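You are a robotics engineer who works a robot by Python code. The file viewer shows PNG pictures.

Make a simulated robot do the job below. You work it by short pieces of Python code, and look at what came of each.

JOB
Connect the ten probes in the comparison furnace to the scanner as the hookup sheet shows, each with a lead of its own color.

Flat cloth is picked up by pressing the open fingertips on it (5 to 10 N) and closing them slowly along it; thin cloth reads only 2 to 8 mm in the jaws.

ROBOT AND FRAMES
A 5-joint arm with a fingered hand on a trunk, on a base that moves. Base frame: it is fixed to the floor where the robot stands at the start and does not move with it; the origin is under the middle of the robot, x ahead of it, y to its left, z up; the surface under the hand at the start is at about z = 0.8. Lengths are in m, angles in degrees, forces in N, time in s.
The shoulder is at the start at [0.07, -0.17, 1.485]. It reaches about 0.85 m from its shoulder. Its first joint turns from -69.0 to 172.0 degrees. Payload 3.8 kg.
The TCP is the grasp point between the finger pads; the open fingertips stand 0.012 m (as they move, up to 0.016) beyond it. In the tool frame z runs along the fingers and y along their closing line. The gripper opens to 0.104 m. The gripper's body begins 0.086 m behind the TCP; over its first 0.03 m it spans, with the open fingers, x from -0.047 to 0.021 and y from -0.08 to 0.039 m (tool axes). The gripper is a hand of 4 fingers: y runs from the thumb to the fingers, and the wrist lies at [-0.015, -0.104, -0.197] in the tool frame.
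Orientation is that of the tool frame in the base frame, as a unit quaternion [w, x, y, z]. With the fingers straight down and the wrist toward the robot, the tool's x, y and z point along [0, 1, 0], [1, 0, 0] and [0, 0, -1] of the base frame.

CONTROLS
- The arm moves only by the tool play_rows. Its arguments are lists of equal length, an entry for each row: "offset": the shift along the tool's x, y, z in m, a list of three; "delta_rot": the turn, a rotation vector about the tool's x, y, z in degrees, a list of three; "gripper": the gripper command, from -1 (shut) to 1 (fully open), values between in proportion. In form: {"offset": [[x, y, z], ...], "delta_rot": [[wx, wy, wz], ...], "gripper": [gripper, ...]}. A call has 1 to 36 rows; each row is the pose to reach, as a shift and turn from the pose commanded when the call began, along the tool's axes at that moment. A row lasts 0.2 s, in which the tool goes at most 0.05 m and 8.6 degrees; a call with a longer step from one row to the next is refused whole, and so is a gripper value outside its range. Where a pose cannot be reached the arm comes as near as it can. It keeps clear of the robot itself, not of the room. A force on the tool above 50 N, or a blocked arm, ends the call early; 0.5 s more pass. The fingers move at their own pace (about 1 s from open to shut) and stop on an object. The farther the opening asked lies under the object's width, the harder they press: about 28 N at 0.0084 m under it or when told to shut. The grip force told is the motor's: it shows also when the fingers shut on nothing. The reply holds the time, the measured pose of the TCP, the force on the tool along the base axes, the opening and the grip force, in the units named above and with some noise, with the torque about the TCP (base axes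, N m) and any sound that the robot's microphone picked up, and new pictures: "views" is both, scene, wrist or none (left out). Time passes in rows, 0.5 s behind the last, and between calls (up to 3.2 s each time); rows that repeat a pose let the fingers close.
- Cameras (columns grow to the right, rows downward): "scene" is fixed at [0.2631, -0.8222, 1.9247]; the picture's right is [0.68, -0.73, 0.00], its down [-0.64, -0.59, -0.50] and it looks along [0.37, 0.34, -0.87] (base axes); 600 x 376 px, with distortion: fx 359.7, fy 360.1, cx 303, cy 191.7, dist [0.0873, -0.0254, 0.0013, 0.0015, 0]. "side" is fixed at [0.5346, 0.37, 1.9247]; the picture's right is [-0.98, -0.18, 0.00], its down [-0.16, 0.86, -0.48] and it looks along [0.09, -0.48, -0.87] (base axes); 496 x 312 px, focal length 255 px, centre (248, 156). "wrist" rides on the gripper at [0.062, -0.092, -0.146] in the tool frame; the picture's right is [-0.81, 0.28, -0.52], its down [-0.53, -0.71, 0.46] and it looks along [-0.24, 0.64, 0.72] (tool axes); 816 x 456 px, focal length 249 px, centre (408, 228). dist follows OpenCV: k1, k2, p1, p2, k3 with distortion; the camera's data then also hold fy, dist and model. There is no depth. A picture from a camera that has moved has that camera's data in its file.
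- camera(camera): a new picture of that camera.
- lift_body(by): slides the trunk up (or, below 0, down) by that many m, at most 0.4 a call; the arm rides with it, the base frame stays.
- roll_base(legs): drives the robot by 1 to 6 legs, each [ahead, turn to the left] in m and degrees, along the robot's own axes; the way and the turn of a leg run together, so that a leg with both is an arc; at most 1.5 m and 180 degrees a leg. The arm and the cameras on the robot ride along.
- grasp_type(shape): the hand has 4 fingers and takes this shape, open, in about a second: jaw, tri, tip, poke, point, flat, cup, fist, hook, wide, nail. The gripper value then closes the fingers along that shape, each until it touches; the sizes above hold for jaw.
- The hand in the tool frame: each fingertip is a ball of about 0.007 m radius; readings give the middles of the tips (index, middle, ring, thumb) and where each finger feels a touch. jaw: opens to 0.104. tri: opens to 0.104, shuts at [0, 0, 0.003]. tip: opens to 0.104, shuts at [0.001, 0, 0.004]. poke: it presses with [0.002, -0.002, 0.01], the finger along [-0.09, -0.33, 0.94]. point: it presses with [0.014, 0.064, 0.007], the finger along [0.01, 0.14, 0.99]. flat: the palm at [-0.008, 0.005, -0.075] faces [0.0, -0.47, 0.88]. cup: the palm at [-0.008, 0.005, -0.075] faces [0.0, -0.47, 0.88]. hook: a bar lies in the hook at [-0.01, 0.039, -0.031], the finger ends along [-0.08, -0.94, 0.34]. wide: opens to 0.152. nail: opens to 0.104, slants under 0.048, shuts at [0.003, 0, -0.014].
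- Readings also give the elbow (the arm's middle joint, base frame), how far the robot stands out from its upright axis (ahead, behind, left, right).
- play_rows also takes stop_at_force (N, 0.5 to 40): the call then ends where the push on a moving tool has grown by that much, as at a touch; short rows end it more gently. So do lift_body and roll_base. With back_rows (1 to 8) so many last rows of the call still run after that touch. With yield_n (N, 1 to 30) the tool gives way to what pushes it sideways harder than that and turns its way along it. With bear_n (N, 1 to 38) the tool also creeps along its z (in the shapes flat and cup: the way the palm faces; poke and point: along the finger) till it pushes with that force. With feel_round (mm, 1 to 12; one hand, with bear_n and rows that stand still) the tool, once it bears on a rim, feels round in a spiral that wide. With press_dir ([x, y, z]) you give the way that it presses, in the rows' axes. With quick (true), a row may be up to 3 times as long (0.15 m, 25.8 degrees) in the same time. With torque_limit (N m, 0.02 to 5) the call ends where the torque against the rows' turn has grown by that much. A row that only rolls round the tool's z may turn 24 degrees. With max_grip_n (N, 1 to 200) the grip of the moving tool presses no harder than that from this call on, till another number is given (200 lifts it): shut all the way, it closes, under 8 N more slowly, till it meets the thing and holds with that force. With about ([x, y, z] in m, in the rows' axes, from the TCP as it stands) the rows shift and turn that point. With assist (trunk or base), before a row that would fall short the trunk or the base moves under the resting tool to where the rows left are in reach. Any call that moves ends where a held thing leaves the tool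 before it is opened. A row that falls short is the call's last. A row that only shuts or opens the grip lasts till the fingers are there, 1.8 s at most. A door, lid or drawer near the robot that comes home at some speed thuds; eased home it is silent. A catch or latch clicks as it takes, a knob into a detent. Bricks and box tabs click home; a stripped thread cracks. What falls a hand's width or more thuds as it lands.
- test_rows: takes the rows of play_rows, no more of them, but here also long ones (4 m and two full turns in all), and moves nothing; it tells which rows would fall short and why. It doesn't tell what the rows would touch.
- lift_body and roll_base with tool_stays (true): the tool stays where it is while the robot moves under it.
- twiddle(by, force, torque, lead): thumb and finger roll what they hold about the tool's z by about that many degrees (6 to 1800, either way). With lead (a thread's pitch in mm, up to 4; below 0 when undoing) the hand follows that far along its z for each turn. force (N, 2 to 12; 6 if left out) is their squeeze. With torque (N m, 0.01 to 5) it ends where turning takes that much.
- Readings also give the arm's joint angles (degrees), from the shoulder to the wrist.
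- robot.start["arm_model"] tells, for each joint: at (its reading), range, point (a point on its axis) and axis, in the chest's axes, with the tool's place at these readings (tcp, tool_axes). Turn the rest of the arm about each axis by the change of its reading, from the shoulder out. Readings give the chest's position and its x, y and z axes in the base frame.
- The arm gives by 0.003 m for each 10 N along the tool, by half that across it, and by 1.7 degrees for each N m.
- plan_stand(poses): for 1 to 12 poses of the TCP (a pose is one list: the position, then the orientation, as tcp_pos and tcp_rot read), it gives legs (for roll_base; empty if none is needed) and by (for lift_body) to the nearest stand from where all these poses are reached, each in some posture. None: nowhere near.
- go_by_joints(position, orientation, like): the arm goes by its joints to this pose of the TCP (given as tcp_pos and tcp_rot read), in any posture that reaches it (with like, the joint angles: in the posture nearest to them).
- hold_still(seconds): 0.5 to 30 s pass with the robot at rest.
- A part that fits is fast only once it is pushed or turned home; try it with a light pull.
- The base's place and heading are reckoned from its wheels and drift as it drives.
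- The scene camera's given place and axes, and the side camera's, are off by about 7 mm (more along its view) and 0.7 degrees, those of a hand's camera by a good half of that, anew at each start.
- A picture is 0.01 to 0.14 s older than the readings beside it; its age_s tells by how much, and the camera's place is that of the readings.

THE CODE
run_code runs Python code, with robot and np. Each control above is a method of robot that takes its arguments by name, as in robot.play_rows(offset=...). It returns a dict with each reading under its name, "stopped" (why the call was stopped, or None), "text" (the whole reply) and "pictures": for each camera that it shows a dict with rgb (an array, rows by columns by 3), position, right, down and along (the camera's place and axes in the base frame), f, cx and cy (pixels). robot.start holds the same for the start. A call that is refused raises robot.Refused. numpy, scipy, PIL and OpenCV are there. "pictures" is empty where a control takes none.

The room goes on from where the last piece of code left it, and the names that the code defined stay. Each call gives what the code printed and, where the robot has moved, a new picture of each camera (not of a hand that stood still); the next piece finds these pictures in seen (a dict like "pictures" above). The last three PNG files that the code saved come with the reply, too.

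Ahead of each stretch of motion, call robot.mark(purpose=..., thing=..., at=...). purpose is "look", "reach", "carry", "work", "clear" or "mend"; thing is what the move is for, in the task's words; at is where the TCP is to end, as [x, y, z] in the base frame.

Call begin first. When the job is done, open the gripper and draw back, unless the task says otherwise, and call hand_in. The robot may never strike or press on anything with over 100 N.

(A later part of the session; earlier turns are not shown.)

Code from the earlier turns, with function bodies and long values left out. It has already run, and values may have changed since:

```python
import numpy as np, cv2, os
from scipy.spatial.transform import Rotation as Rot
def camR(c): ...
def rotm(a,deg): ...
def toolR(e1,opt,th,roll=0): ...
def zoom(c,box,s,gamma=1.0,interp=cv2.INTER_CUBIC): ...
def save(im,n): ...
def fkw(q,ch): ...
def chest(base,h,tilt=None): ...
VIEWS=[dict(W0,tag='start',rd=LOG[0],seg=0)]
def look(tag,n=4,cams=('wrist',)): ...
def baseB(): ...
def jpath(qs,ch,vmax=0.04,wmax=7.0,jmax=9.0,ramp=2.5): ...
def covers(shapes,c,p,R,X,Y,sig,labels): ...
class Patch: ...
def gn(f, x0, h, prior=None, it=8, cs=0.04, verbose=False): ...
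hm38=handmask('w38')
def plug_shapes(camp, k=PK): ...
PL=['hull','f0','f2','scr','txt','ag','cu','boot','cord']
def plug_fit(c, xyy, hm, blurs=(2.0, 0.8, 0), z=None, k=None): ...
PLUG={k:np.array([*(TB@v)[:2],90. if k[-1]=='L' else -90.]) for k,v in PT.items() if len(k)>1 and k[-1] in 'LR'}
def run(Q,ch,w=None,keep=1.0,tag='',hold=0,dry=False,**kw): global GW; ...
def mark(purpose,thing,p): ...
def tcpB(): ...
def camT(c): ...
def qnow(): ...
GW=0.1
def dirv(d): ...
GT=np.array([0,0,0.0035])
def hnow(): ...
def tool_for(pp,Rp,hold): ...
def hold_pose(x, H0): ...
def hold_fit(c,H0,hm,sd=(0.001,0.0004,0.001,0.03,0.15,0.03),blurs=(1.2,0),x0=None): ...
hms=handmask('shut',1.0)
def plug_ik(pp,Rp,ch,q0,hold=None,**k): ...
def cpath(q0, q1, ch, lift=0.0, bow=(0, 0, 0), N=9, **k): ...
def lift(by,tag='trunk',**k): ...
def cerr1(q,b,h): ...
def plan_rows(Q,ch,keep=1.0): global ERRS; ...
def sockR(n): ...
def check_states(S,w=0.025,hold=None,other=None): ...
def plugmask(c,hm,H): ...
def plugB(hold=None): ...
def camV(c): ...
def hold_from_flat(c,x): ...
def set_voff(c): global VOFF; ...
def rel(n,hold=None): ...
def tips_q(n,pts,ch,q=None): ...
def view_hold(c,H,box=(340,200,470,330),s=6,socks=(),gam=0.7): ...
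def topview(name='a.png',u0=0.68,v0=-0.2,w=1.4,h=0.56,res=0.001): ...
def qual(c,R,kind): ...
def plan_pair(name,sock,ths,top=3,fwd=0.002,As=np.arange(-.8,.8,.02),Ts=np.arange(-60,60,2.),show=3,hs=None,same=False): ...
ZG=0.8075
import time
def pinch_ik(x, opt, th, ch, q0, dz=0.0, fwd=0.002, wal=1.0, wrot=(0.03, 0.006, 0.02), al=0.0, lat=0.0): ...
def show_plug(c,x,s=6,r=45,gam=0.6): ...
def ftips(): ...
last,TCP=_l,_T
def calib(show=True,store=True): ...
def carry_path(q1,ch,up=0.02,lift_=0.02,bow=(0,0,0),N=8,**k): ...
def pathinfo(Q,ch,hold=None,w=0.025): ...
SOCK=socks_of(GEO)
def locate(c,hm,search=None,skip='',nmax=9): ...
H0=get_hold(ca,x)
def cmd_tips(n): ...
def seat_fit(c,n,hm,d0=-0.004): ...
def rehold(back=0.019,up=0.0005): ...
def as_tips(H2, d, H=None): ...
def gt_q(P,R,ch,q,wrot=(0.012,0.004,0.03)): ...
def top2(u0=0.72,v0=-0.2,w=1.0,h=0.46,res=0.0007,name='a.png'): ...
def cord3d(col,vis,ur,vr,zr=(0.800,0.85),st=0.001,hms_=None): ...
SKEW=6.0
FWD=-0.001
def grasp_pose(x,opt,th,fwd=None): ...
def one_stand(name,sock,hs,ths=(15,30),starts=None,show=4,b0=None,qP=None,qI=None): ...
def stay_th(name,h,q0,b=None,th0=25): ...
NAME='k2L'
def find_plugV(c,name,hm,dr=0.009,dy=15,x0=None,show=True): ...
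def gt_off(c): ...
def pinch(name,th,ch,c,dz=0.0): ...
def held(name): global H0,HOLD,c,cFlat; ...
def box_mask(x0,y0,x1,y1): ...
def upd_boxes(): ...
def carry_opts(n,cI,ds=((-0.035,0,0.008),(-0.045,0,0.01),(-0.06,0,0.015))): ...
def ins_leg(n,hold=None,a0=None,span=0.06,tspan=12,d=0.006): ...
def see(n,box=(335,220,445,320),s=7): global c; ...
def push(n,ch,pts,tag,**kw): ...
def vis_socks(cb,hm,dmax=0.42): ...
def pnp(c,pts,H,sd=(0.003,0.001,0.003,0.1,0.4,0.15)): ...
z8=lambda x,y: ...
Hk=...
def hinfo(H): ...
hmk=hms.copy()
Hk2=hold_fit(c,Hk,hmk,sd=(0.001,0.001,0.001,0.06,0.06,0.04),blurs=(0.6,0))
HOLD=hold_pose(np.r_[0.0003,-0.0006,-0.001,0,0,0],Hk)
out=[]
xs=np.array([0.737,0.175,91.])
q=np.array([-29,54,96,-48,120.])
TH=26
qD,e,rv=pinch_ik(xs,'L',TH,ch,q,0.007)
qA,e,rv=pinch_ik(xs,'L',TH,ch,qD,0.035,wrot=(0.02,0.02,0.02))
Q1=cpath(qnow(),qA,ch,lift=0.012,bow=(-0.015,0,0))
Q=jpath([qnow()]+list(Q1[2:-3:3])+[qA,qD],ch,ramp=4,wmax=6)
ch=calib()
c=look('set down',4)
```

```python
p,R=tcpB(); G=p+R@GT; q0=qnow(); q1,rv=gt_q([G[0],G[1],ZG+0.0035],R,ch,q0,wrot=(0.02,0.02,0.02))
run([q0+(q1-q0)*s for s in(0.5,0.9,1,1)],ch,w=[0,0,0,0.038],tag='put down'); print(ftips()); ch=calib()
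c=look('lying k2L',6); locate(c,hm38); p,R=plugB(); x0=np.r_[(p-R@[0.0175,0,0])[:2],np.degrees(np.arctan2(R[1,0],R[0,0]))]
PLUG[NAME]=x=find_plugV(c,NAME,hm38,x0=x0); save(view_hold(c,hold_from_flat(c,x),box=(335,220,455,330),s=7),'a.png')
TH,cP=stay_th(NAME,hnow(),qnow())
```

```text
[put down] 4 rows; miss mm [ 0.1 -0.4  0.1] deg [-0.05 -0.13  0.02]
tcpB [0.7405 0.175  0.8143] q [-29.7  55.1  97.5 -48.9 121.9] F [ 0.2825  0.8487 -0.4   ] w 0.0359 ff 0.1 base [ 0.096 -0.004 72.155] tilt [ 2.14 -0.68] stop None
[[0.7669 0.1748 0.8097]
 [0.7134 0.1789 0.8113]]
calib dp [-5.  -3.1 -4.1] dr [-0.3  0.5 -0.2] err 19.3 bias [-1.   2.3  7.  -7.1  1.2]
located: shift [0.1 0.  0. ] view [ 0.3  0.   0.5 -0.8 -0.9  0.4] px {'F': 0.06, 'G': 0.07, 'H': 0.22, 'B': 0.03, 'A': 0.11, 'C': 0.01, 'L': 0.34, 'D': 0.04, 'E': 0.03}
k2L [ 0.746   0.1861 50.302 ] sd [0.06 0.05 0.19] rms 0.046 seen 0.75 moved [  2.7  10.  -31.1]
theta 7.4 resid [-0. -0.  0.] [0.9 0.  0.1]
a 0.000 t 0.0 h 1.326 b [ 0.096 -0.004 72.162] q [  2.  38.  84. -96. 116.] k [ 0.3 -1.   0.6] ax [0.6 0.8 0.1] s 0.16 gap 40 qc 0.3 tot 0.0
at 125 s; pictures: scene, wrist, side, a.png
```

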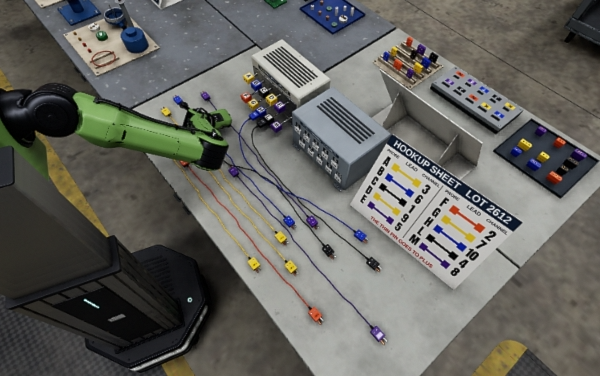

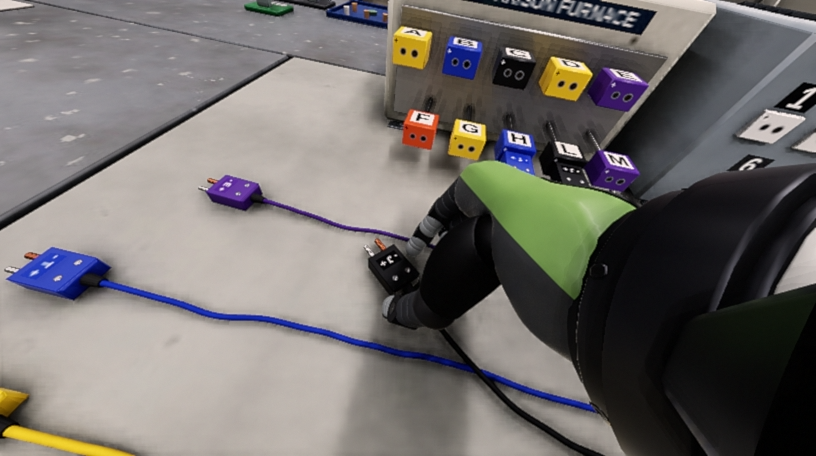

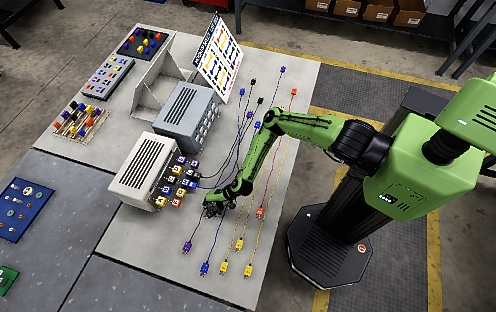

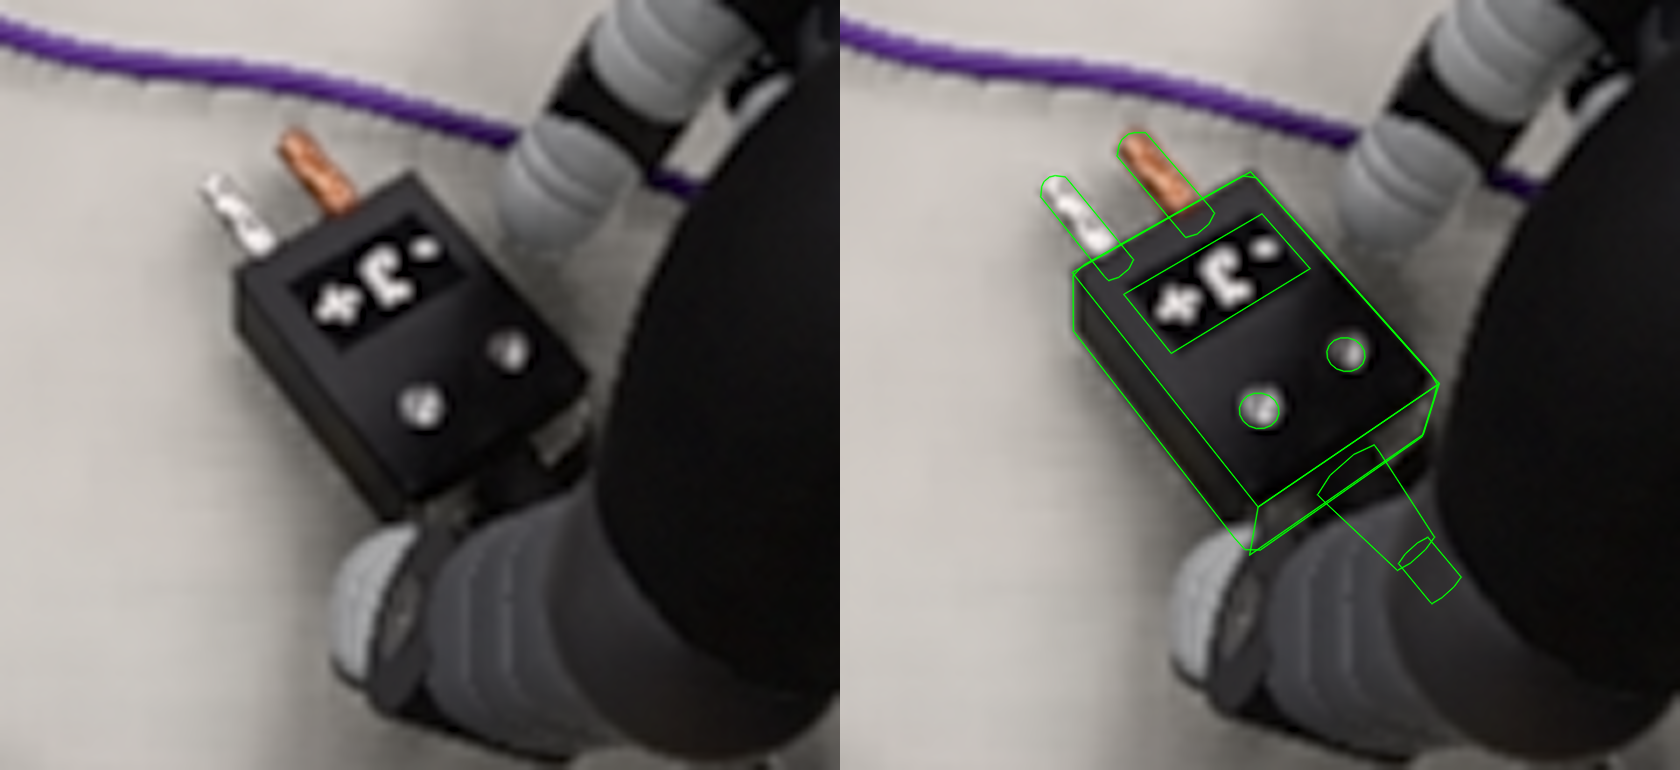

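```python
PP=plan_pair('k2L','C',(14,18,22,26,30),show=5,top=4)
OS=one_stand('k2L','C',[hnow(),1.24,1.28,1.36],ths=(12,32),starts=[(0,0),(0.1,-5),(-0.08,8),(0.1,-15)],qP=PP[0][2]['q'],qI=PP[0][3]['q'])
```

```text
total 5.7 tilt 22
a 0.160 t -1.5 h 1.326 b [ 0.147  0.148 70.679] q [-40.  52. 110. -83. 154.] k [ 0.8 -0.3  1. ] ax [ 0.1  1.  -0.1] s 0.15 gap 20 qc 0.6 tot 1.8
a -0.139 t 0.0 h 1.326 b [ 0.101  0.016 70.679] q [  26.   48.   52. -104.  143.] k [-1.1 -1.3  0.4] ax [0.9 0.1 0.3] s 0.17 gap 21 qc 1.9 tot 3.8
total 5.7 tilt 26
a 0.120 t 3.3 h 1.326 b [ 0.129  0.111 75.491] q [-41.  54. 107. -81. 162.] k [ 0.7 -0.2  1. ] ax [-0.   1.  -0.2] s 0.15 gap 20 qc 0.8 tot 2.1
a -0.120 t -2.0 h 1.326 b [ 0.097 -0.004 73.445] q [  24.   49.   53. -103.  148.] k [-1.  -1.3  0.5] ax [0.9 0.1 0.4] s 0.17 gap 20 qc 1.8 tot 3.7
total 6.4 tilt 30
a 0.080 t 1.0 h 1.280 b [ 0.12   0.072 73.141] q [-34.  55. 112. -88. 158.] k [ 0.7 -0.5  1. ] ax [ 0.1  1.  -0. ] s 0.15 gap 17 qc 0.7 tot 2.5
a -0.072 t 0.0 h 1.320 b [ 0.099  0.003 73.141] q [  20.   49.   58. -104.  152.] k [-0.9 -1.3  0.5] ax [0.9 0.2 0.4] s 0.17 gap 20 qc 1.6 tot 4.0
total 6.6 tilt 30
a 0.012 t 0.0 h 1.240 b [ 0.1    0.008 72.162] q [-17.  50. 110. -95. 143.] k [ 0.6 -0.9  0.9] ax [0.3 0.9 0.2] s 0.18 gap 20 qc 0.6 tot 2.7
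a 0.000 t 0.5 h 1.320 b [ 0.1    0.008 72.66 ] q [  20.   49.   59. -104.  151.] k [-0.8 -1.3  0.5] ax [0.9 0.2 0.3] s 0.17 gap 20 qc 1.6 tot 3.9
total 6.7 tilt 30
a 0.080 t 1.0 h 1.280 b [ 0.12   0.072 73.141] q [-34.  55. 112. -88. 158.] k [ 0.7 -0.5  1. ] ax [ 0.1  1.  -0. ] s 0.15 gap 17 qc 0.7 tot 2.5
a -0.120 t 4.1 h 1.280 b [ 0.089 -0.044 77.289] q [  25.   53.   55. -107.  149.] k [-1.  -1.5  0.4] ax [0.9 0.1 0.4] s 0.18 gap 17 qc 2.9 tot 4.3
one stand: total 9.2 tilt 29.9
a -0.069 t 8.8 h 1.280 b [ 0.08  -0.071 80.93 ] q [-12.  49.  95. -89. 145.] k [ 0.5 -0.8  0.9] ax [0.3 1.  0.1] s 0.17 gap 27 qc 0.5 tot 4.9
a -0.000 t 0.0 h 1.280 b [ 0.08  -0.071 80.93 ] q [  28.   54.   48. -104.  149.] k [-1.2 -1.5  0.4] ax [0.9 0.  0.5] s 0.18 gap 20 qc 3.0 tot 3.4
one stand: total 9.6 tilt 22.1
a -0.024 t 2.6 h 1.280 b [ 0.089 -0.027 74.732] q [ -7.  44.  97. -94. 132.] k [ 0.5 -0.9  0.7] ax [0.4 0.9 0.2] s 0.17 gap 27 qc 0.4 tot 4.8
a -0.000 t 0.0 h 1.280 b [ 0.089 -0.027 74.732] q [  31.   51.   51. -108.  141.] k [-1.2 -1.4  0.3] ax [ 0.9 -0.1  0.4] s 0.18 gap 17 qc 3.8 tot 3.8
one stand: total 10.2 tilt 19.9
a -0.013 t 1.2 h 1.280 b [ 0.092 -0.017 73.387] q [ -6.  43.  97. -96. 129.] k [ 0.5 -0.9  0.7] ax [0.5 0.9 0.2] s 0.17 gap 28 qc 0.4 tot 4.9
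a -0.000 t 0.0 h 1.280 b [ 0.092 -0.017 73.387] q [  32.   51.   51. -109.  139.] k [-1.3 -1.4  0.2] ax [ 0.9 -0.1  0.4] s 0.18 gap 17 qc 4.3 tot 4.3
one stand: total 10.3 tilt 19.7
a -0.012 t 1.1 h 1.280 b [ 0.092 -0.015 73.228] q [ -6.  43.  97. -96. 128.] k [ 0.5 -1.   0.7] ax [0.5 0.9 0.2] s 0.17 gap 28 qc 0.4 tot 4.9
a -0.000 t 0.0 h 1.280 b [ 0.092 -0.015 73.228] q [  32.   51.   51. -109.  139.] k [-1.3 -1.4  0.2] ax [ 0.9 -0.1  0.4] s 0.18 gap 17 qc 4.4 tot 4.4
at 125 s; pictures: none, as the robot has not moved
```

```python
TH,cP=stay_th(NAME,1.24,PP[3][2]['q'],th0=30); chP=chest(baseB(),1.24)
qH,e,rv=pinch_ik(PLUG[NAME],'L',TH,chP,cP['q'],0.03,al=-0.012,wrot=(0.02,0.02,0.02)); print(qH.round(),e.round(1),rv.round(1))
ch=calib(); Q=carry_path(qH,ch,up=0.02,lift_=0.0); pathinfo(Q,ch,w=0.038); print(np.array([fkw(q,ch)[2] for q in Q]).round(3)[::2])
mark('mend','second black plug, grip anew',grasp_pose(PLUG[NAME],'L',TH)[0])
run(Q,ch,keep=0.5,tag='rise'); calib()
z=fkw(qnow(),chP); print('after lowering',z[2],check_states([(qnow(),chP)],0.038))
if z[2][2]>0.828:
    lift(1.24-hnow()); c=look('hover k2L',6); locate(c,hm38); ch=calib(); PLUG[NAME]=x=find_plugV(c,NAME,hm38); save(show_plug(c,x),'a.png')
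```

```text
theta 28.1 resid [ 0.  0. -0.] [-0.  -0.1 -0. ]
a 0.000 t 0.0 h 1.240 b [ 0.096 -0.004 72.162] q [-12.  49. 108. -97. 138.] k [ 0.6 -0.9  0.8] ax [0.4 0.9 0.2] s 0.18 gap 21 qc 0.5 tot 0.0
[ -14.   51.  114. -103.  140.] [ 0.  0. -0.] [-2.7 -0.8 -0.6]
calib dp [-5.  -3.1 -4.1] dr [-0.3  0.5 -0.2] err 19.3 bias [-1.   2.3  7.  -7.1  1.2]
10 rows gear 0.070 plug H bench 0.033 arm 0.21 | first rows z [np.float64(0.823), np.float64(0.834), np.float64(0.844), np.float64(0.86)] max gap 0.024
[[0.741 0.175 0.823]
 [0.74  0.175 0.844]
 [0.739 0.175 0.875]
 [0.738 0.175 0.903]
 [0.738 0.174 0.922]]
[rise] 10 rows; miss mm [-3.1 -6.8  2.1] deg [-0.55 -0.37 -0.32]
tcpB [0.7346 0.1677 0.9285] q [ -15.3   52.2  115.6 -104.4  141.1] F [-0.2832  0.5655  0.1   ] w 0.0359 ff 0.1 base [ 0.096 -0.004 72.162] tilt [ 2.13 -0.67] stop None
calib dp [ 1.2  5.2 -3.8] dr [0.4 0.6 0.2] err 22.0 bias [-2.6  2.2  8.4 -7.3  2.4]
after lowering [0.7328 0.1679 0.8425] gear 0.077 plug H bench 0.031 arm 0.14
tcpB [0.7343 0.1689 0.8438] q [ -15.2   52.3  115.1 -103.9  141. ] F [-0.4953  0.6361  0.7   ] w 0.0359 ff 0.1 base [ 0.096 -0.004 72.162] tilt [ 2.11 -0.68] stop None
located: shift [-0.1  0.1  0. ] view [-0.3  0.6 -0.1 -0.1  0.4  0.9] px {'F': 0.02, 'A': 0.02, 'G': 0.12, 'B': 0.05, 'C': 0.04, 'H': 0.05, 'D': 0.07, 'L': 0.07, 'E': 0.12}
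calib dp [-0.1  5.  -5.3] dr [0.3 0.4 0.1] err 22.3 bias [-2.1  2.1  7.5 -6.7  1.9]
k2L [ 0.7463  0.186  49.9257] sd [0.06 0.06 0.19] rms 0.056 seen 0.53 moved [ 0.3 -0.1 -0.4]
at 129 s; pictures: scene, wrist, side, a.png
```

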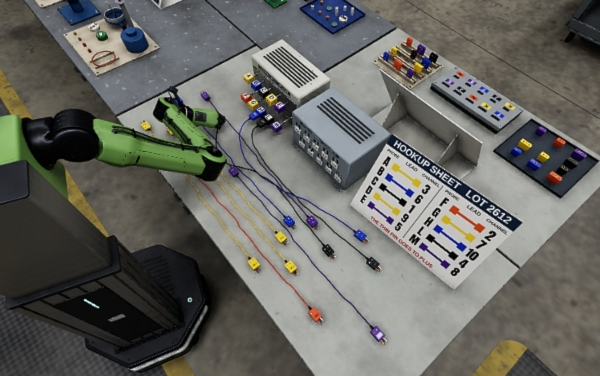

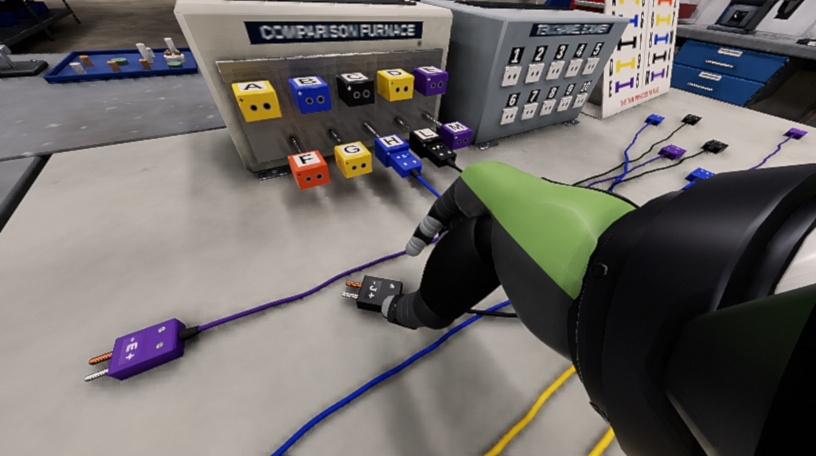

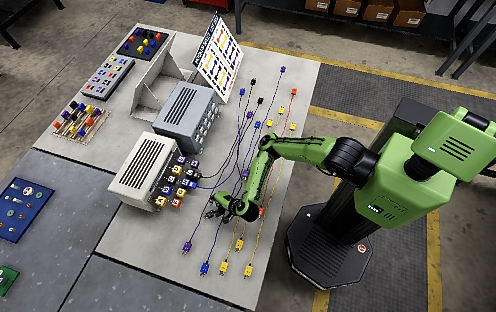

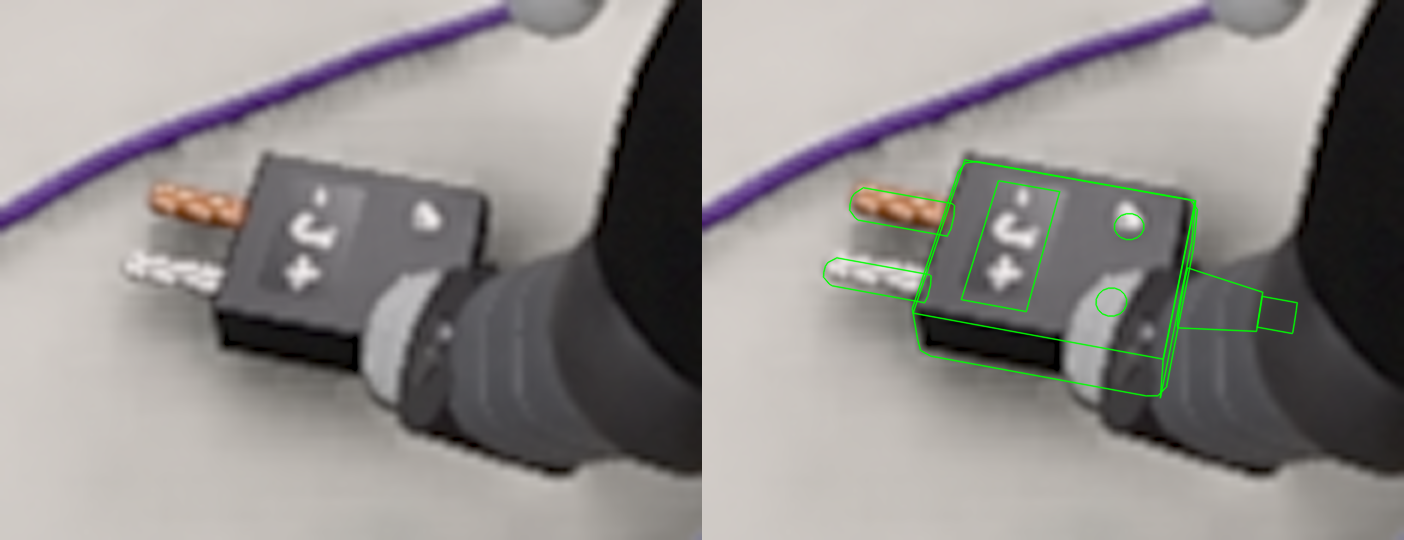

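```python
ROLL=2.5
def grasp_pose(x,opt,th,fwd=None):
    sg=-1 if opt=='L' else 1; e1=dirv(x[2]); R=rotm(e1,sg*ROLL)@toolR(dirv(x[2]+sg*SKEW),opt,th); G=np.array([x[0],x[1],ZG])+e1*FWD; return G-R@GT,R
def grab(name,th,ch,c,dz=-0.002):
    o=gt_off(c); x=PLUG[name]-[o[0],o[1],0]; opt=name[-1]; q=qnow(); p,R=tcpB(); e1=dirv(x[2]); G=p+R@GT; al0=(G[:2]-x[:2])@e1[:2]-FWD; dz0=G[2]-ZG; qs=[q]
    for s,z in((0.45,0.5*(dz0+0.015)),(0.1,0.015),(0,0.005),(0,dz-o[2])):
        if z>dz0-0.006 and s: continue
        q,e,rv=pinch_ik(x,opt,th,ch,q,z,al=al0*s,wrot=(0.03,0.006,0.02) if z<0.02 else (0.02,0.01,0.02)); qs.append(q)
    print('end',q.round(),e.round(1),rv.round(1)); Q=list(jpath(qs,ch,vmax=0.012,wmax=5,jmax=6,ramp=2.0)); n=len(Q)
    return run(Q+[Q[-1]],ch,tag='pinch '+name,w=[GW]*(n-1)+[GW-0.003,0.0])
TH,cP=stay_th(NAME,hnow(),qnow(),th0=TH)
grab(NAME,TH,ch,c); print(ERRS); held(NAME); hinfo(H0)
for h in(1.29,1.31,1.33):
    q,e,rv=plug_ik(SOCK['C']-[0.006,0,0],np.eye(3),chest(baseB(),h),np.array([20,49,59,-104,151.]),H0,wrot=(0.012,0.025,0.025)); print(h,q.round(),rv.round(1),cerr1(q,baseB(),h)[0].round(3))
```

```text
theta 21.4 resid [ 0.  0. -0.] [-0.  -1.3 -0. ]
a 0.000 t 0.0 h 1.240 b [ 0.096 -0.004 72.17 ] q [  -7.   46.  105. -102.  130.] k [ 0.5 -1.1  0.7] ax [0.5 0.9 0.2] s 0.18 gap 22 qc 0.5 tot 0.0
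end [  -7.   46.  104. -102.  129.] [-0. -0.  0.] [0.1 0.6 0.1]
[pinch k2L] 8 rows; miss mm [-4.2  2.4  2.1] deg [ 0.37  0.13 -0.14]
tcpB [0.7409 0.1863 0.811 ] q [  -6.2   45.7  104.4 -102.8  128.6] F [-6.534   0.4763 18.5   ] w 0.0261 ff 27.9 base [ 0.096 -0.004 72.17 ] tilt [ 1.92 -0.7 ] stop None
['touch: [[0.0014, 0.0098, 0.003], -, -, [-0.0001, -0.0197, 0.0072]]']
[22, 22, 22, 21, 21, 21, 21, 21]
located: shift [-0.2  0.1 -0. ] view [-0.6  0.8 -0.2 -1.8  0.5  0.1] px {'F': 0.13, 'A': 0.12, 'G': 0.1, 'B': 0.14, 'C': 0.02, 'H': 0.25, 'D': 0.05, 'L': 0.12, 'E': 0.13}
k2L [ 0.7428  0.1922 45.3383] sd [0.05 0.05 0.19] rms 0.078 seen 0.47 moved [-3.5  6.2 -4.6]
pinch in plug axes [-22.   -1.9   2.2] skew -1.5 tips [[0.7513, 0.1778, 0.809], [0.7287, 0.2032, 0.8087]]
pinch in plug axes [-22.   -1.9   2.2] tool y in plug axes [-0.026 -0.999  0.037] theta 21.1 fingertips in plug axes [[-21.9, -15.4, 3.5], [-19.8, 18.6, 3.1]]
1.29 [  26.   50.   58. -109.  138.] [-0.4 -0.  -0. ] 0.017
1.31 [  25.   49.   56. -106.  139.] [0.3 0.  0. ] 0.019
1.33 [  25.   48.   53. -103.  140.] [1.1 0.  0.1] 0.021
at 132 s; pictures: scene, wrist, side, a.png
```

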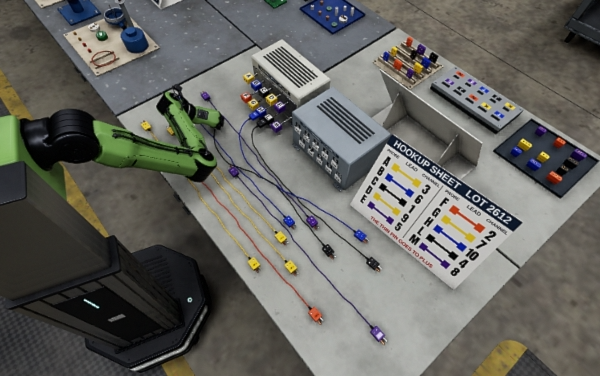

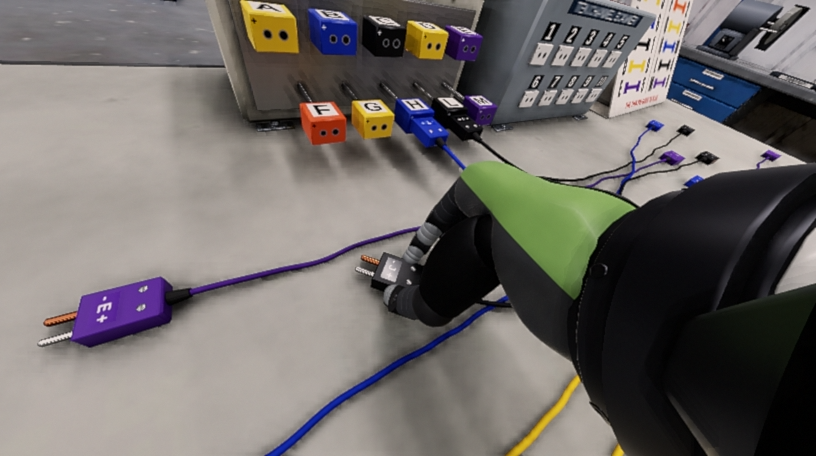

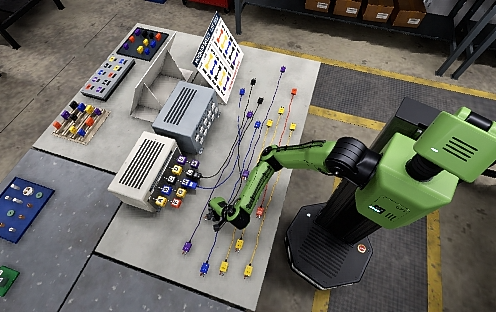

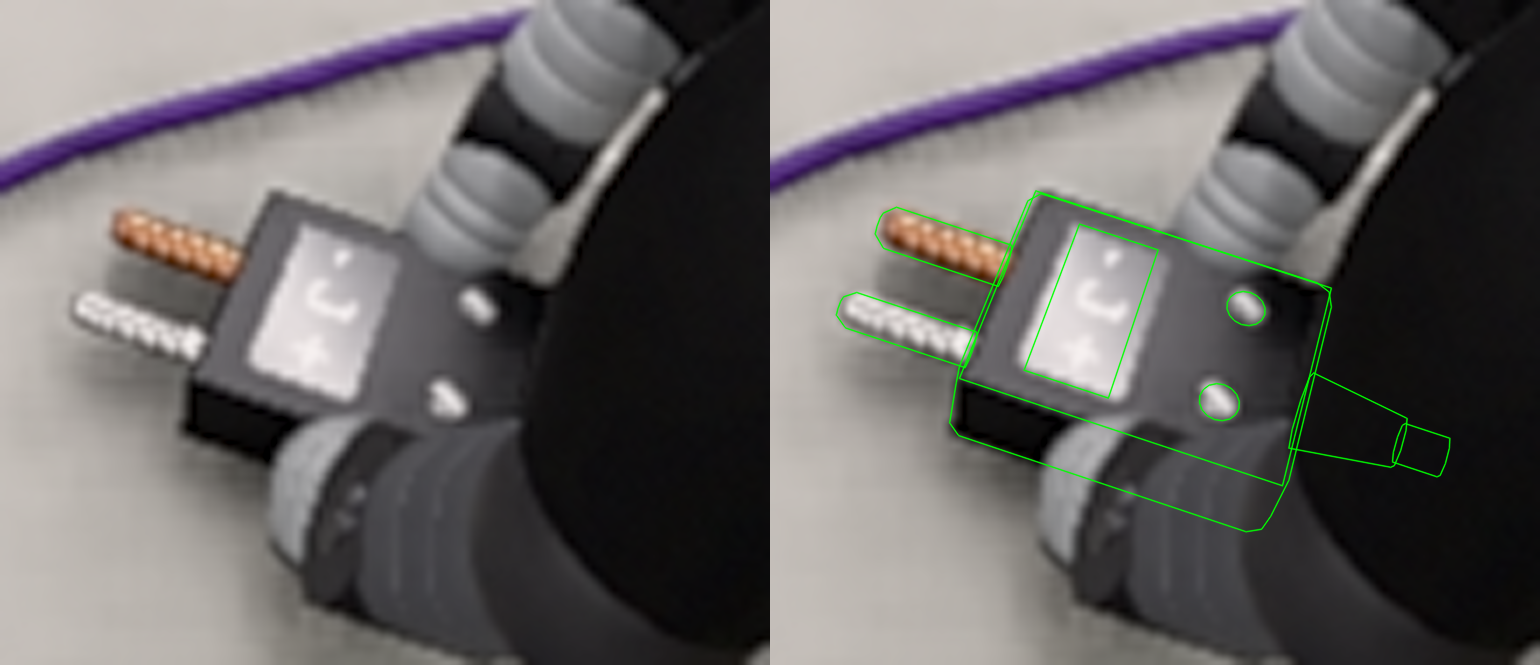

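```python
def tool_hold(c,p,R):
    cb=camV(c); ct=camT(c); Rbt=camR(ct).T@camR(cb); return ct['position']+Rbt@(p-cb['position']),Rbt@R
def touches(l):
    t=[x for x in l['text'].split('\n') if x.startswith('touch')]
    if not t: return None
    T=eval(t[0][6:].replace('-,','None,').replace('-]','None]')); return np.array([T[0],T[3]]) if T[0] and T[3] else None
tags={}
for i,v in enumerate(VIEWS): tags.setdefault(v['tag'],[]).append(i)
for tg,n,d0 in(('pushed H','H',-0.005),('home H','H',-0.004),('in L','L',-0.008),('home L','L',-0.004)):
    v=VIEWS[tags[tg][0]]; H=tool_hold(v,*seat_fit(v,n,hms,d0=d0)); T=touches(v['rd']); ft=np.array(v['rd']['fingertips'])[[0,3]]
    print(tg,'GT in plug',(H[1].T@(GT-H[0])*1000).round(1),'touch in plug',((T-H[0])@H[1]*1000).round(1).tolist(),'tips in plug',((ft-H[0])@H[1]*1000).round(1).tolist(),'pin tips tool',((H[0]+H[1]@[.0145,0,0])*1000).round(1))
    Hf=hold_fit(v,H,hms*(1-box_mask(300,200,385,330)),sd=(0.002,0.002,0.002,0.03,0.05,0.03))
for tg in('grip b1L','held k1L','held k2L'):
    v=VIEWS[tags[tg][0]]; x0={'grip b1L':None,'held k1L':(0.8139,-0.0269,88.5),'held k2L':(0.7242,0.031,88.8)}[tg]
    if x0 is None: x0=PLUG['b1L']
    r=plug_fit(camV(v),x0,hms,blurs=(1.5,0.8,0)); H=hold_from_flat(v,r[0]); print(tg,r[0].round(4),round(float(r[2]),3),'GT in plug',(H[1].T@(GT-H[0])*1000).round(1),'pin tips tool',((H[0]+H[1]@[.0145,0,0])*1000).round(1))
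```

```text
plug face from H mm [-4.79  0.01  0.02] deg [-0.1 -1.5  0.5] sd [0.13 0.19 0.26] [0.8 1.1 0.6]
pushed H GT in plug [-14.1   1.4   3. ] touch in plug [[-13.7, -12.8, 3.9], [-13.1, 12.4, 5.5]] tips in plug [[-13.4, -15.8, 3.3], [-12.4, 16.4, 5.3]] pin tips tool [24.9  1.1 17.9]
slide mm [-0.1   0.31  0.43] turn [-0.2 -0.3 -0.1] sd [0.31 0.56 0.85] [1.  1.5 0.7] rms 0.041 pin tips moved (plug axes) mm [ 0.07 -0.3  -0.59]
plug face from H mm [-3.71 -0.16  0.13] deg [-0.3  0.9  1. ] sd [0.14 0.2  0.26] [0.8 1.1 0.6]
home H GT in plug [-12.9   1.2   3.3] touch in plug [[-11.4, -13.0, 3.8], [-12.3, 12.9, 5.5]] tips in plug [[-12.3, -16.0, 3.5], [-12.7, 16.7, 4.7]] pin tips tool [23.   0.8 18.8]
slide mm [-0.15  0.1  -0.13] turn [ 0.6 -0.6 -0.4] sd [0.34 0.59 0.95] [1.1 1.5 0.7] rms 0.052 pin tips moved (plug axes) mm [-0.22  0.21 -0.24]
plug face from L mm [-8.76 -0.14  0.08] deg [ 0.4 -1.9  1.9] sd [0.13 0.18 0.25] [0.8 1.  0.5]
in L GT in plug [-14.2   0.    3.3] touch in plug [[-13.8, -13.5, 2.9], [-14.7, 12.6, 3.3]] tips in plug [[-14.4, -16.0, 2.5], [-14.3, 16.8, 4.5]] pin tips tool [24.3 -0.4 19.2]
slide mm [ 0.26 -0.59 -1.05] turn [0.6 0.5 0.1] sd [0.3  0.58 0.87] [1.1 1.3 0.7] rms 0.038 pin tips moved (plug axes) mm [-0.19  0.71  1.32]
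plug face from L mm [-4.3  -0.1   0.03] deg [-0.2 -1.8  1.6] sd [0.17 0.2  0.26] [1.  1.4 0.6]
home L GT in plug [-11.2  -0.2   2.5] touch in plug [[-10.5, -11.8, 1.9], [-14.4, 12.9, 3.4]] tips in plug [[-11.4, -16.2, 1.2], [-14.1, 16.8, 2.9]] pin tips tool [22.  -0.5 17.1]
slide mm [ 1.98 -1.12 -1.24] turn [-0.  -0.3 -1.3] sd [0.34 0.65 1.06] [1.5 1.7 0.7] rms 0.076 pin tips moved (plug axes) mm [1.22 1.55 1.88]
grip b1L [  0.831    0.178  100.3954] 0.044 GT in plug [-14.8   1.1   3. ] pin tips tool [24.6  1.  19.6]
held k1L [ 0.8139 -0.0269 88.5357] 0.046 GT in plug [-15.3  -0.7   3.8] pin tips tool [24.2  0.6 21.3]
held k2L [ 0.7242  0.031  88.8326] 0.048 GT in plug [-19.1  -0.8   3.8] pin tips tool [29.6 -3.1 19.5]
at 132 s; pictures: none, as the robot has not moved
```

```python
def hfit(c,H,hm,prior,blurs=(1.0,0),x0=None):
    ct=camT(c); x=np.zeros(6) if x0 is None else x0
    for b in blurs:
        P=Patch(ct,plug_shapes,PL,*hold_pose(x,H),hm,blur=b,drop=('txt','cord'))
        x,s,rms=gn(lambda y:P.res(*hold_pose(y,H)),x,[1e-4]*3+[4e-3]*3,prior=lambda y:prior(y,hold_pose(y,H)),it=6)
    return hold_pose(x,H),x,s,rms
ZS=[]
def hold_now(c,z0=None,zsd=0.5,sdr=(0.012,0.05,0.015),hm=None):
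    # H0 = grip as seen on the bench; depth along the line of sight from the touch points and the pinch height
    global HOLD
    hm=hms if hm is None else hm; g=lambda H:H[1].T@(GT-H[0])*1000; g0=g(H0); z0=np.clip(g0[2]-0.3,2.2,3.4) if z0 is None else z0; T=touches(c['rd']); rot=lambda y:(H0[1].T@y[3:])/np.array(sdr)
    x0=np.r_[(HOLD[0]-GT)-(HOLD[1]@H0[1].T)@(H0[0]-GT),Rot.from_matrix(HOLD[1]@H0[1].T).as_rotvec()]
    H,x,s,rms=hfit(c,H0,hm,lambda y,H:np.r_[(g(H)[0]-g0[0])/1.0,(g(H)[1]-g0[1])/3,(g(H)[2]-z0)/0.1,rot(y)],x0=x0)
    ray_=H[1].T@(H[0]-camT(c)['position']); ray_/=np.linalg.norm(ray_)
    if T is not None and not c.get('used'):
        e=((T.mean(0)-H[0])@H[1])[1]*1000; ZS.append(g(H)[2]-e/ray_[1]*ray_[2]); c['used']=1
    w=1/0.7**2; zb=(z0/zsd**2+w*sum(ZS))/(1/zsd**2+w*len(ZS)); d=(g(H)[2]-zb)/ray_[2]/1000
    old=HOLD; HOLD=(H[0]+H[1]@ray_*d,H[1]); tip=lambda H:H[0]+H[1]@[.0145,0,0]
    print('GT in plug',g(HOLD).round(2),'z by touch',np.round(ZS,1),'turn from flat',np.degrees(H0[1].T@x[3:]).round(1),'rms',round(float(rms),3),'tips moved',(old[1].T@(tip(HOLD)-tip(old))*1000).round(2))
def see(n,box=(335,220,445,320),s=7,**k):
    global c
    c=look('at '+n,6); locate(c,plugmask(c,hms,HOLD),nmax=8); hold_now(c,**k); set_voff(c); tp,rv=rel(n); save(view_hold(c,HOLD,box=box,s=s,socks=[n]),'a.png'); return tp
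mark('carry','second black lead to probe C',tool_for(SOCK['C'],sockR('C'),HOLD)[0])
lift(1.305-hnow()); c=look('lifted k2L',6); ZS=[]; hold_now(c); a=view_hold(c,HOLD,box=(335,220,445,320),s=7)
ch=calib(); VOFF=np.zeros(3); Qe,rv=tips_q('C',[(-22,0,3)],ch,q=np.array([22,49,59,-107,140.])); print(Qe[0].round(),rv.round(1))
Q=cpath(qnow(),Qe[0],ch,lift=0.015,bow=(-0.02,0,0),ramp=3); pathinfo(Q,ch,HOLD); run(Q,ch,keep=0,tag='swing'); ch=calib()
see('C'); save(a,'b.png')
```

```text
tcpB [0.7458 0.1786 0.8702] q [  -7.3   46.2  104.4 -102.8  129.2] F [-0.1136  0.7919  0.8   ] w 0.0227 ff 13.1 base [ 0.096 -0.004 72.166] tilt [ 2.13 -0.66] stop None
GT in plug [-22.04  -2.2    2.11] z by touch [1.9] turn from flat [-0.   0.8  2.2] rms 0.083 tips moved [-0.11  1.69 -0.49]
calib dp [-1.   9.7 -1.8] dr [0.8 0.2 0.5] err 24.6 bias [-3.2  1.7  8.4 -7.   2.4]
[  21.   48.   64. -114.  143.] [-2.3 -0.1 -0.2]
11 rows gear 0.011 fu bench 0.080 arm 0.19 | first rows z [np.float64(0.874), np.float64(0.88), np.float64(0.895), np.float64(0.909)] max gap 0.027
[swing] 11 rows; miss mm [-1.2 -0.5  2. ] deg [-0.26 -0.04  0.08]
tcpB [0.8594 0.1183 0.9145] q [  21.1   48.5   64.9 -115.4  143.3] F [-0.6507  0.3107 -0.7   ] w 0.0212 ff 12.5 base [ 0.096 -0.004 72.166] tilt [ 2.14 -0.66] stop None
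['touch: [[0.0015, 0.0108, 0.0026], -, -, [0.0045, -0.0137, 0.0031]]']
calib dp [ 1.   2.  -0.1] dr [ 0.4 -0.   0. ] err 16.0 bias [-3.6 -0.2  8.3 -8.   3. ]
located: shift [-0.  -0.1 -0. ] view [ 0.1 -0.4 -1.3 -0.4  0.7 -0.9] px {'B': 0.07, 'C': 0.16, 'F': 0.21, 'D': 0.28, 'G': 0.53, 'E': 0.16, 'L': 0.26, 'M': 0.23}
GT in plug [-23.35  -2.22   2.5 ] z by touch [1.9 3.7] turn from flat [-0.3 -2.1 -2.2] rms 0.124 tips moved [ 1.45 -2.92  1.56]
pin tips from C: mm [-21.82  -3.9    5.5 ] roll,pitch,yaw [-2.8 -3.2 -4.5]
at 136 s; pictures: scene, wrist, side, a.png, b.png
```

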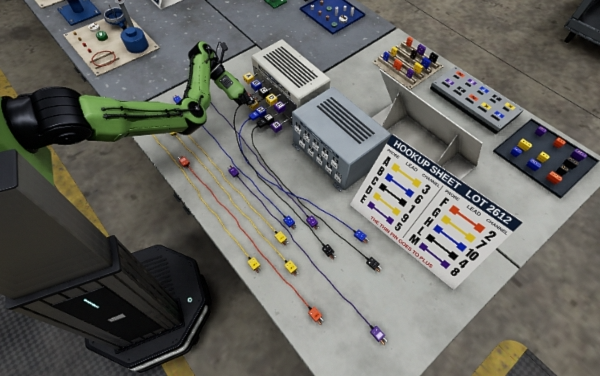

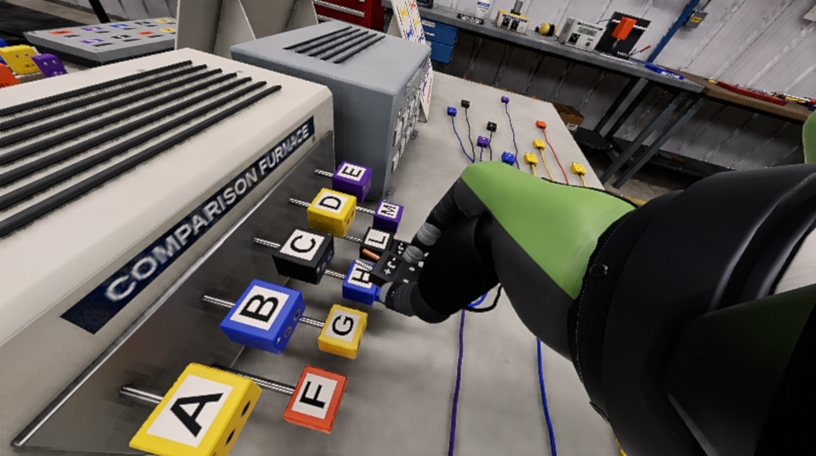

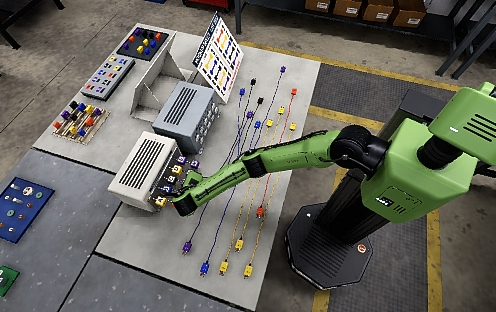

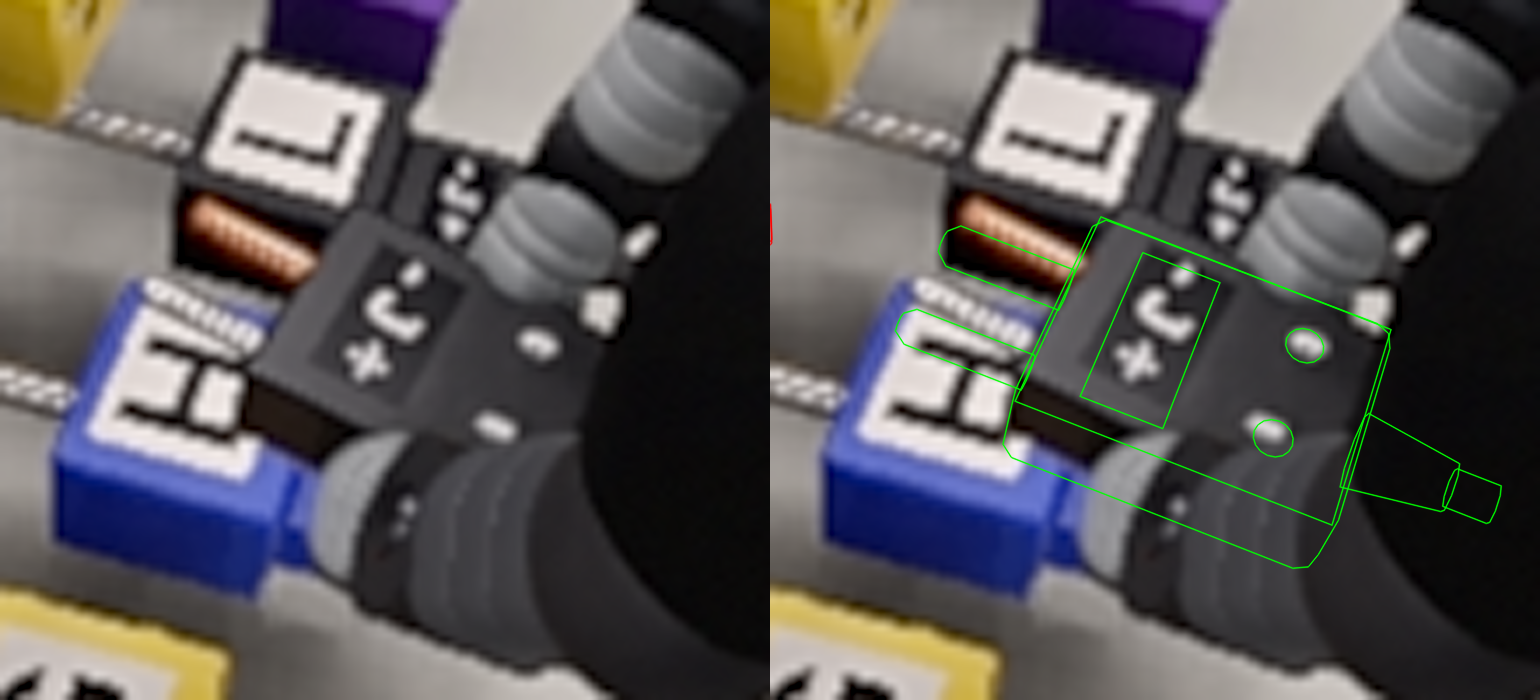

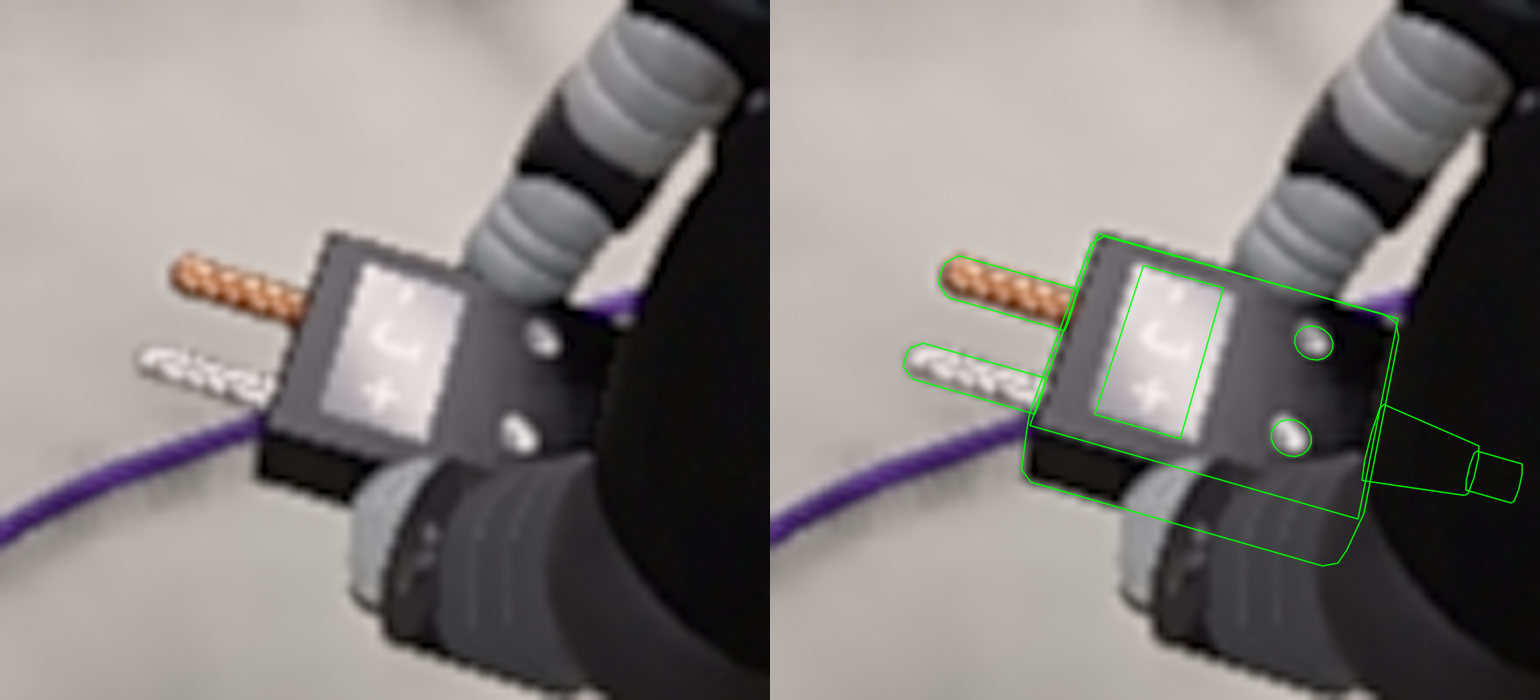

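```python
def hold_now(c,z0=None,zsd=0.5,sdr=(0.02,0.08,0.1),hm=None,wide=False):
    global HOLD
    hm=hms if hm is None else hm; g=lambda H:H[1].T@(GT-H[0])*1000; g0=g(H0); z0=np.clip(g0[2]-0.3,2.2,3.4) if z0 is None else z0; T=touches(c['rd']); rot=lambda y:(H0[1].T@y[3:])/np.array(sdr)
    xof=lambda H:np.r_[(H[0]-GT)-(H[1]@H0[1].T)@(H0[0]-GT),Rot.from_matrix(H[1]@H0[1].T).as_rotvec()]
    pri=lambda y,H:np.r_[(g(H)[0]-g0[0])/2.0,(g(H)[1]-g0[1])/3,(g(H)[2]-z0)/0.1,rot(y)]; x0=xof(HOLD)
    if wide:
        ct=camT(c); P=Patch(ct,plug_shapes,PL,*HOLD,hm,margin=9,blur=1.0,drop=()); m=P.m[::2,::2]>0; X,Y,I=P.X[::2,::2][m],P.Y[::2,::2][m],P.I[::2,::2][m]; S=plug_shapes(HOLD[1].T@(ct['position']-HOLD[0])); res=[]
        for yw in np.arange(-12,12.1,2):
          for pt in(-8,-4,0,4,8):
            for dy in(-1.5,0,1.5):
              for dx in(-1.5,0,1.5):
                H=hold_pose(np.r_[HOLD[1]@[dx/1000,dy/1000,0],HOLD[1]@np.radians([0,pt,yw])],HOLD); G=covers(S,ct,*H,X,Y,1.0,PL)
                co=np.linalg.solve(G.T@G+0.01*np.eye(G.shape[1]),G.T@I); res.append((np.minimum((I-G@co)**2,0.05).mean(),H))
        res.sort(key=lambda r:r[0]); fits=[hfit(c,H0,hm,pri,x0=xof(r[1])) for r in res[:12:3]]; H,x,s,rms=min(fits,key=lambda f:f[3])
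    else: H,x,s,rms=hfit(c,H0,hm,pri,x0=x0)
    ray_=H[1].T@(H[0]-camT(c)['position']); ray_/=np.linalg.norm(ray_)
    if T is not None:
        e=((T.mean(0)-H[0])@H[1])[1]*1000; z=g(H)[2]-e/ray_[1]*ray_[2]
        if c.get('used'): ZS[-1]=z
        else: ZS.append(z); c['used']=1
    w=1/0.7**2; zb=(z0/zsd**2+w*sum(ZS))/(1/zsd**2+w*len(ZS)); d=(g(H)[2]-zb)/ray_[2]/1000
    old=HOLD; HOLD=(H[0]+H[1]@ray_*d,H[1]); tip=lambda H:H[0]+H[1]@[.0145,0,0]
    print('GT in plug',g(HOLD).round(2),'z by touch',np.round(ZS,1),'turn from flat',np.degrees(H0[1].T@x[3:]).round(1),'sd',np.degrees(s[3:]).round(1),'rms',round(float(rms),3),'tips moved',(old[1].T@(tip(HOLD)-tip(old))*1000).round(2))
t0=time.time(); hold_now(c,wide=True); print(time.time()-t0); set_voff(c); rel('C'); hinfo(HOLD)
z7=lambda x,y:(335+x/7,220+y/7)
Hp=pnp(c,[((14.4,-5.6,0),z7(189,203)),((14.4,5.6,0),z7(145,284)),((-26.4,-5.9,6.4),z7(538,344)),((-26.4,5.9,6.4),z7(495,427)),((-.6,-12.3,5.8),z7(358,207)),((-.6,12.3,5.8),z7(249,372))],HOLD,sd=(0.002,0.0003,0.002,0.03,0.2,0.2)); rel('C',Hp)
save(view_hold(c,HOLD,box=(340,230,440,310),s=9),'a.png')
```

```text
GT in plug [-23.15  -1.67   2.02] z by touch [1.9 1.8] turn from flat [ 1.7 -0.9 -8. ] sd [0.5 0.7 0.4] rms 0.109 tips moved [-0.28 -4.31 -0.38]
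21.67192506790161
pin tips from C: mm [-22.42  -8.19   5.32] roll,pitch,yaw [ -0.7  -2.1 -10.3]
pinch in plug axes [-23.2  -1.7   2. ] tool y in plug axes [ 0.114 -0.991  0.066] theta 20.6 fingertips in plug axes [[-21.4, -17.0, 2.5], [-20.1, 17.9, 2.8]]
slide [-0.1  0.1  0.8] turn [-0.5  3.7 -0.5] px [ 0.8  0.9 -0.2 -0.2  0.2  0.3  0.6  0.8 -1.1 -1.1 -0.2 -0.6]
pin tips from C: mm [-22.19  -7.99   7.03] roll,pitch,yaw [-1.3 -5.8 -9.7]
at 136 s; pictures: a.png
```

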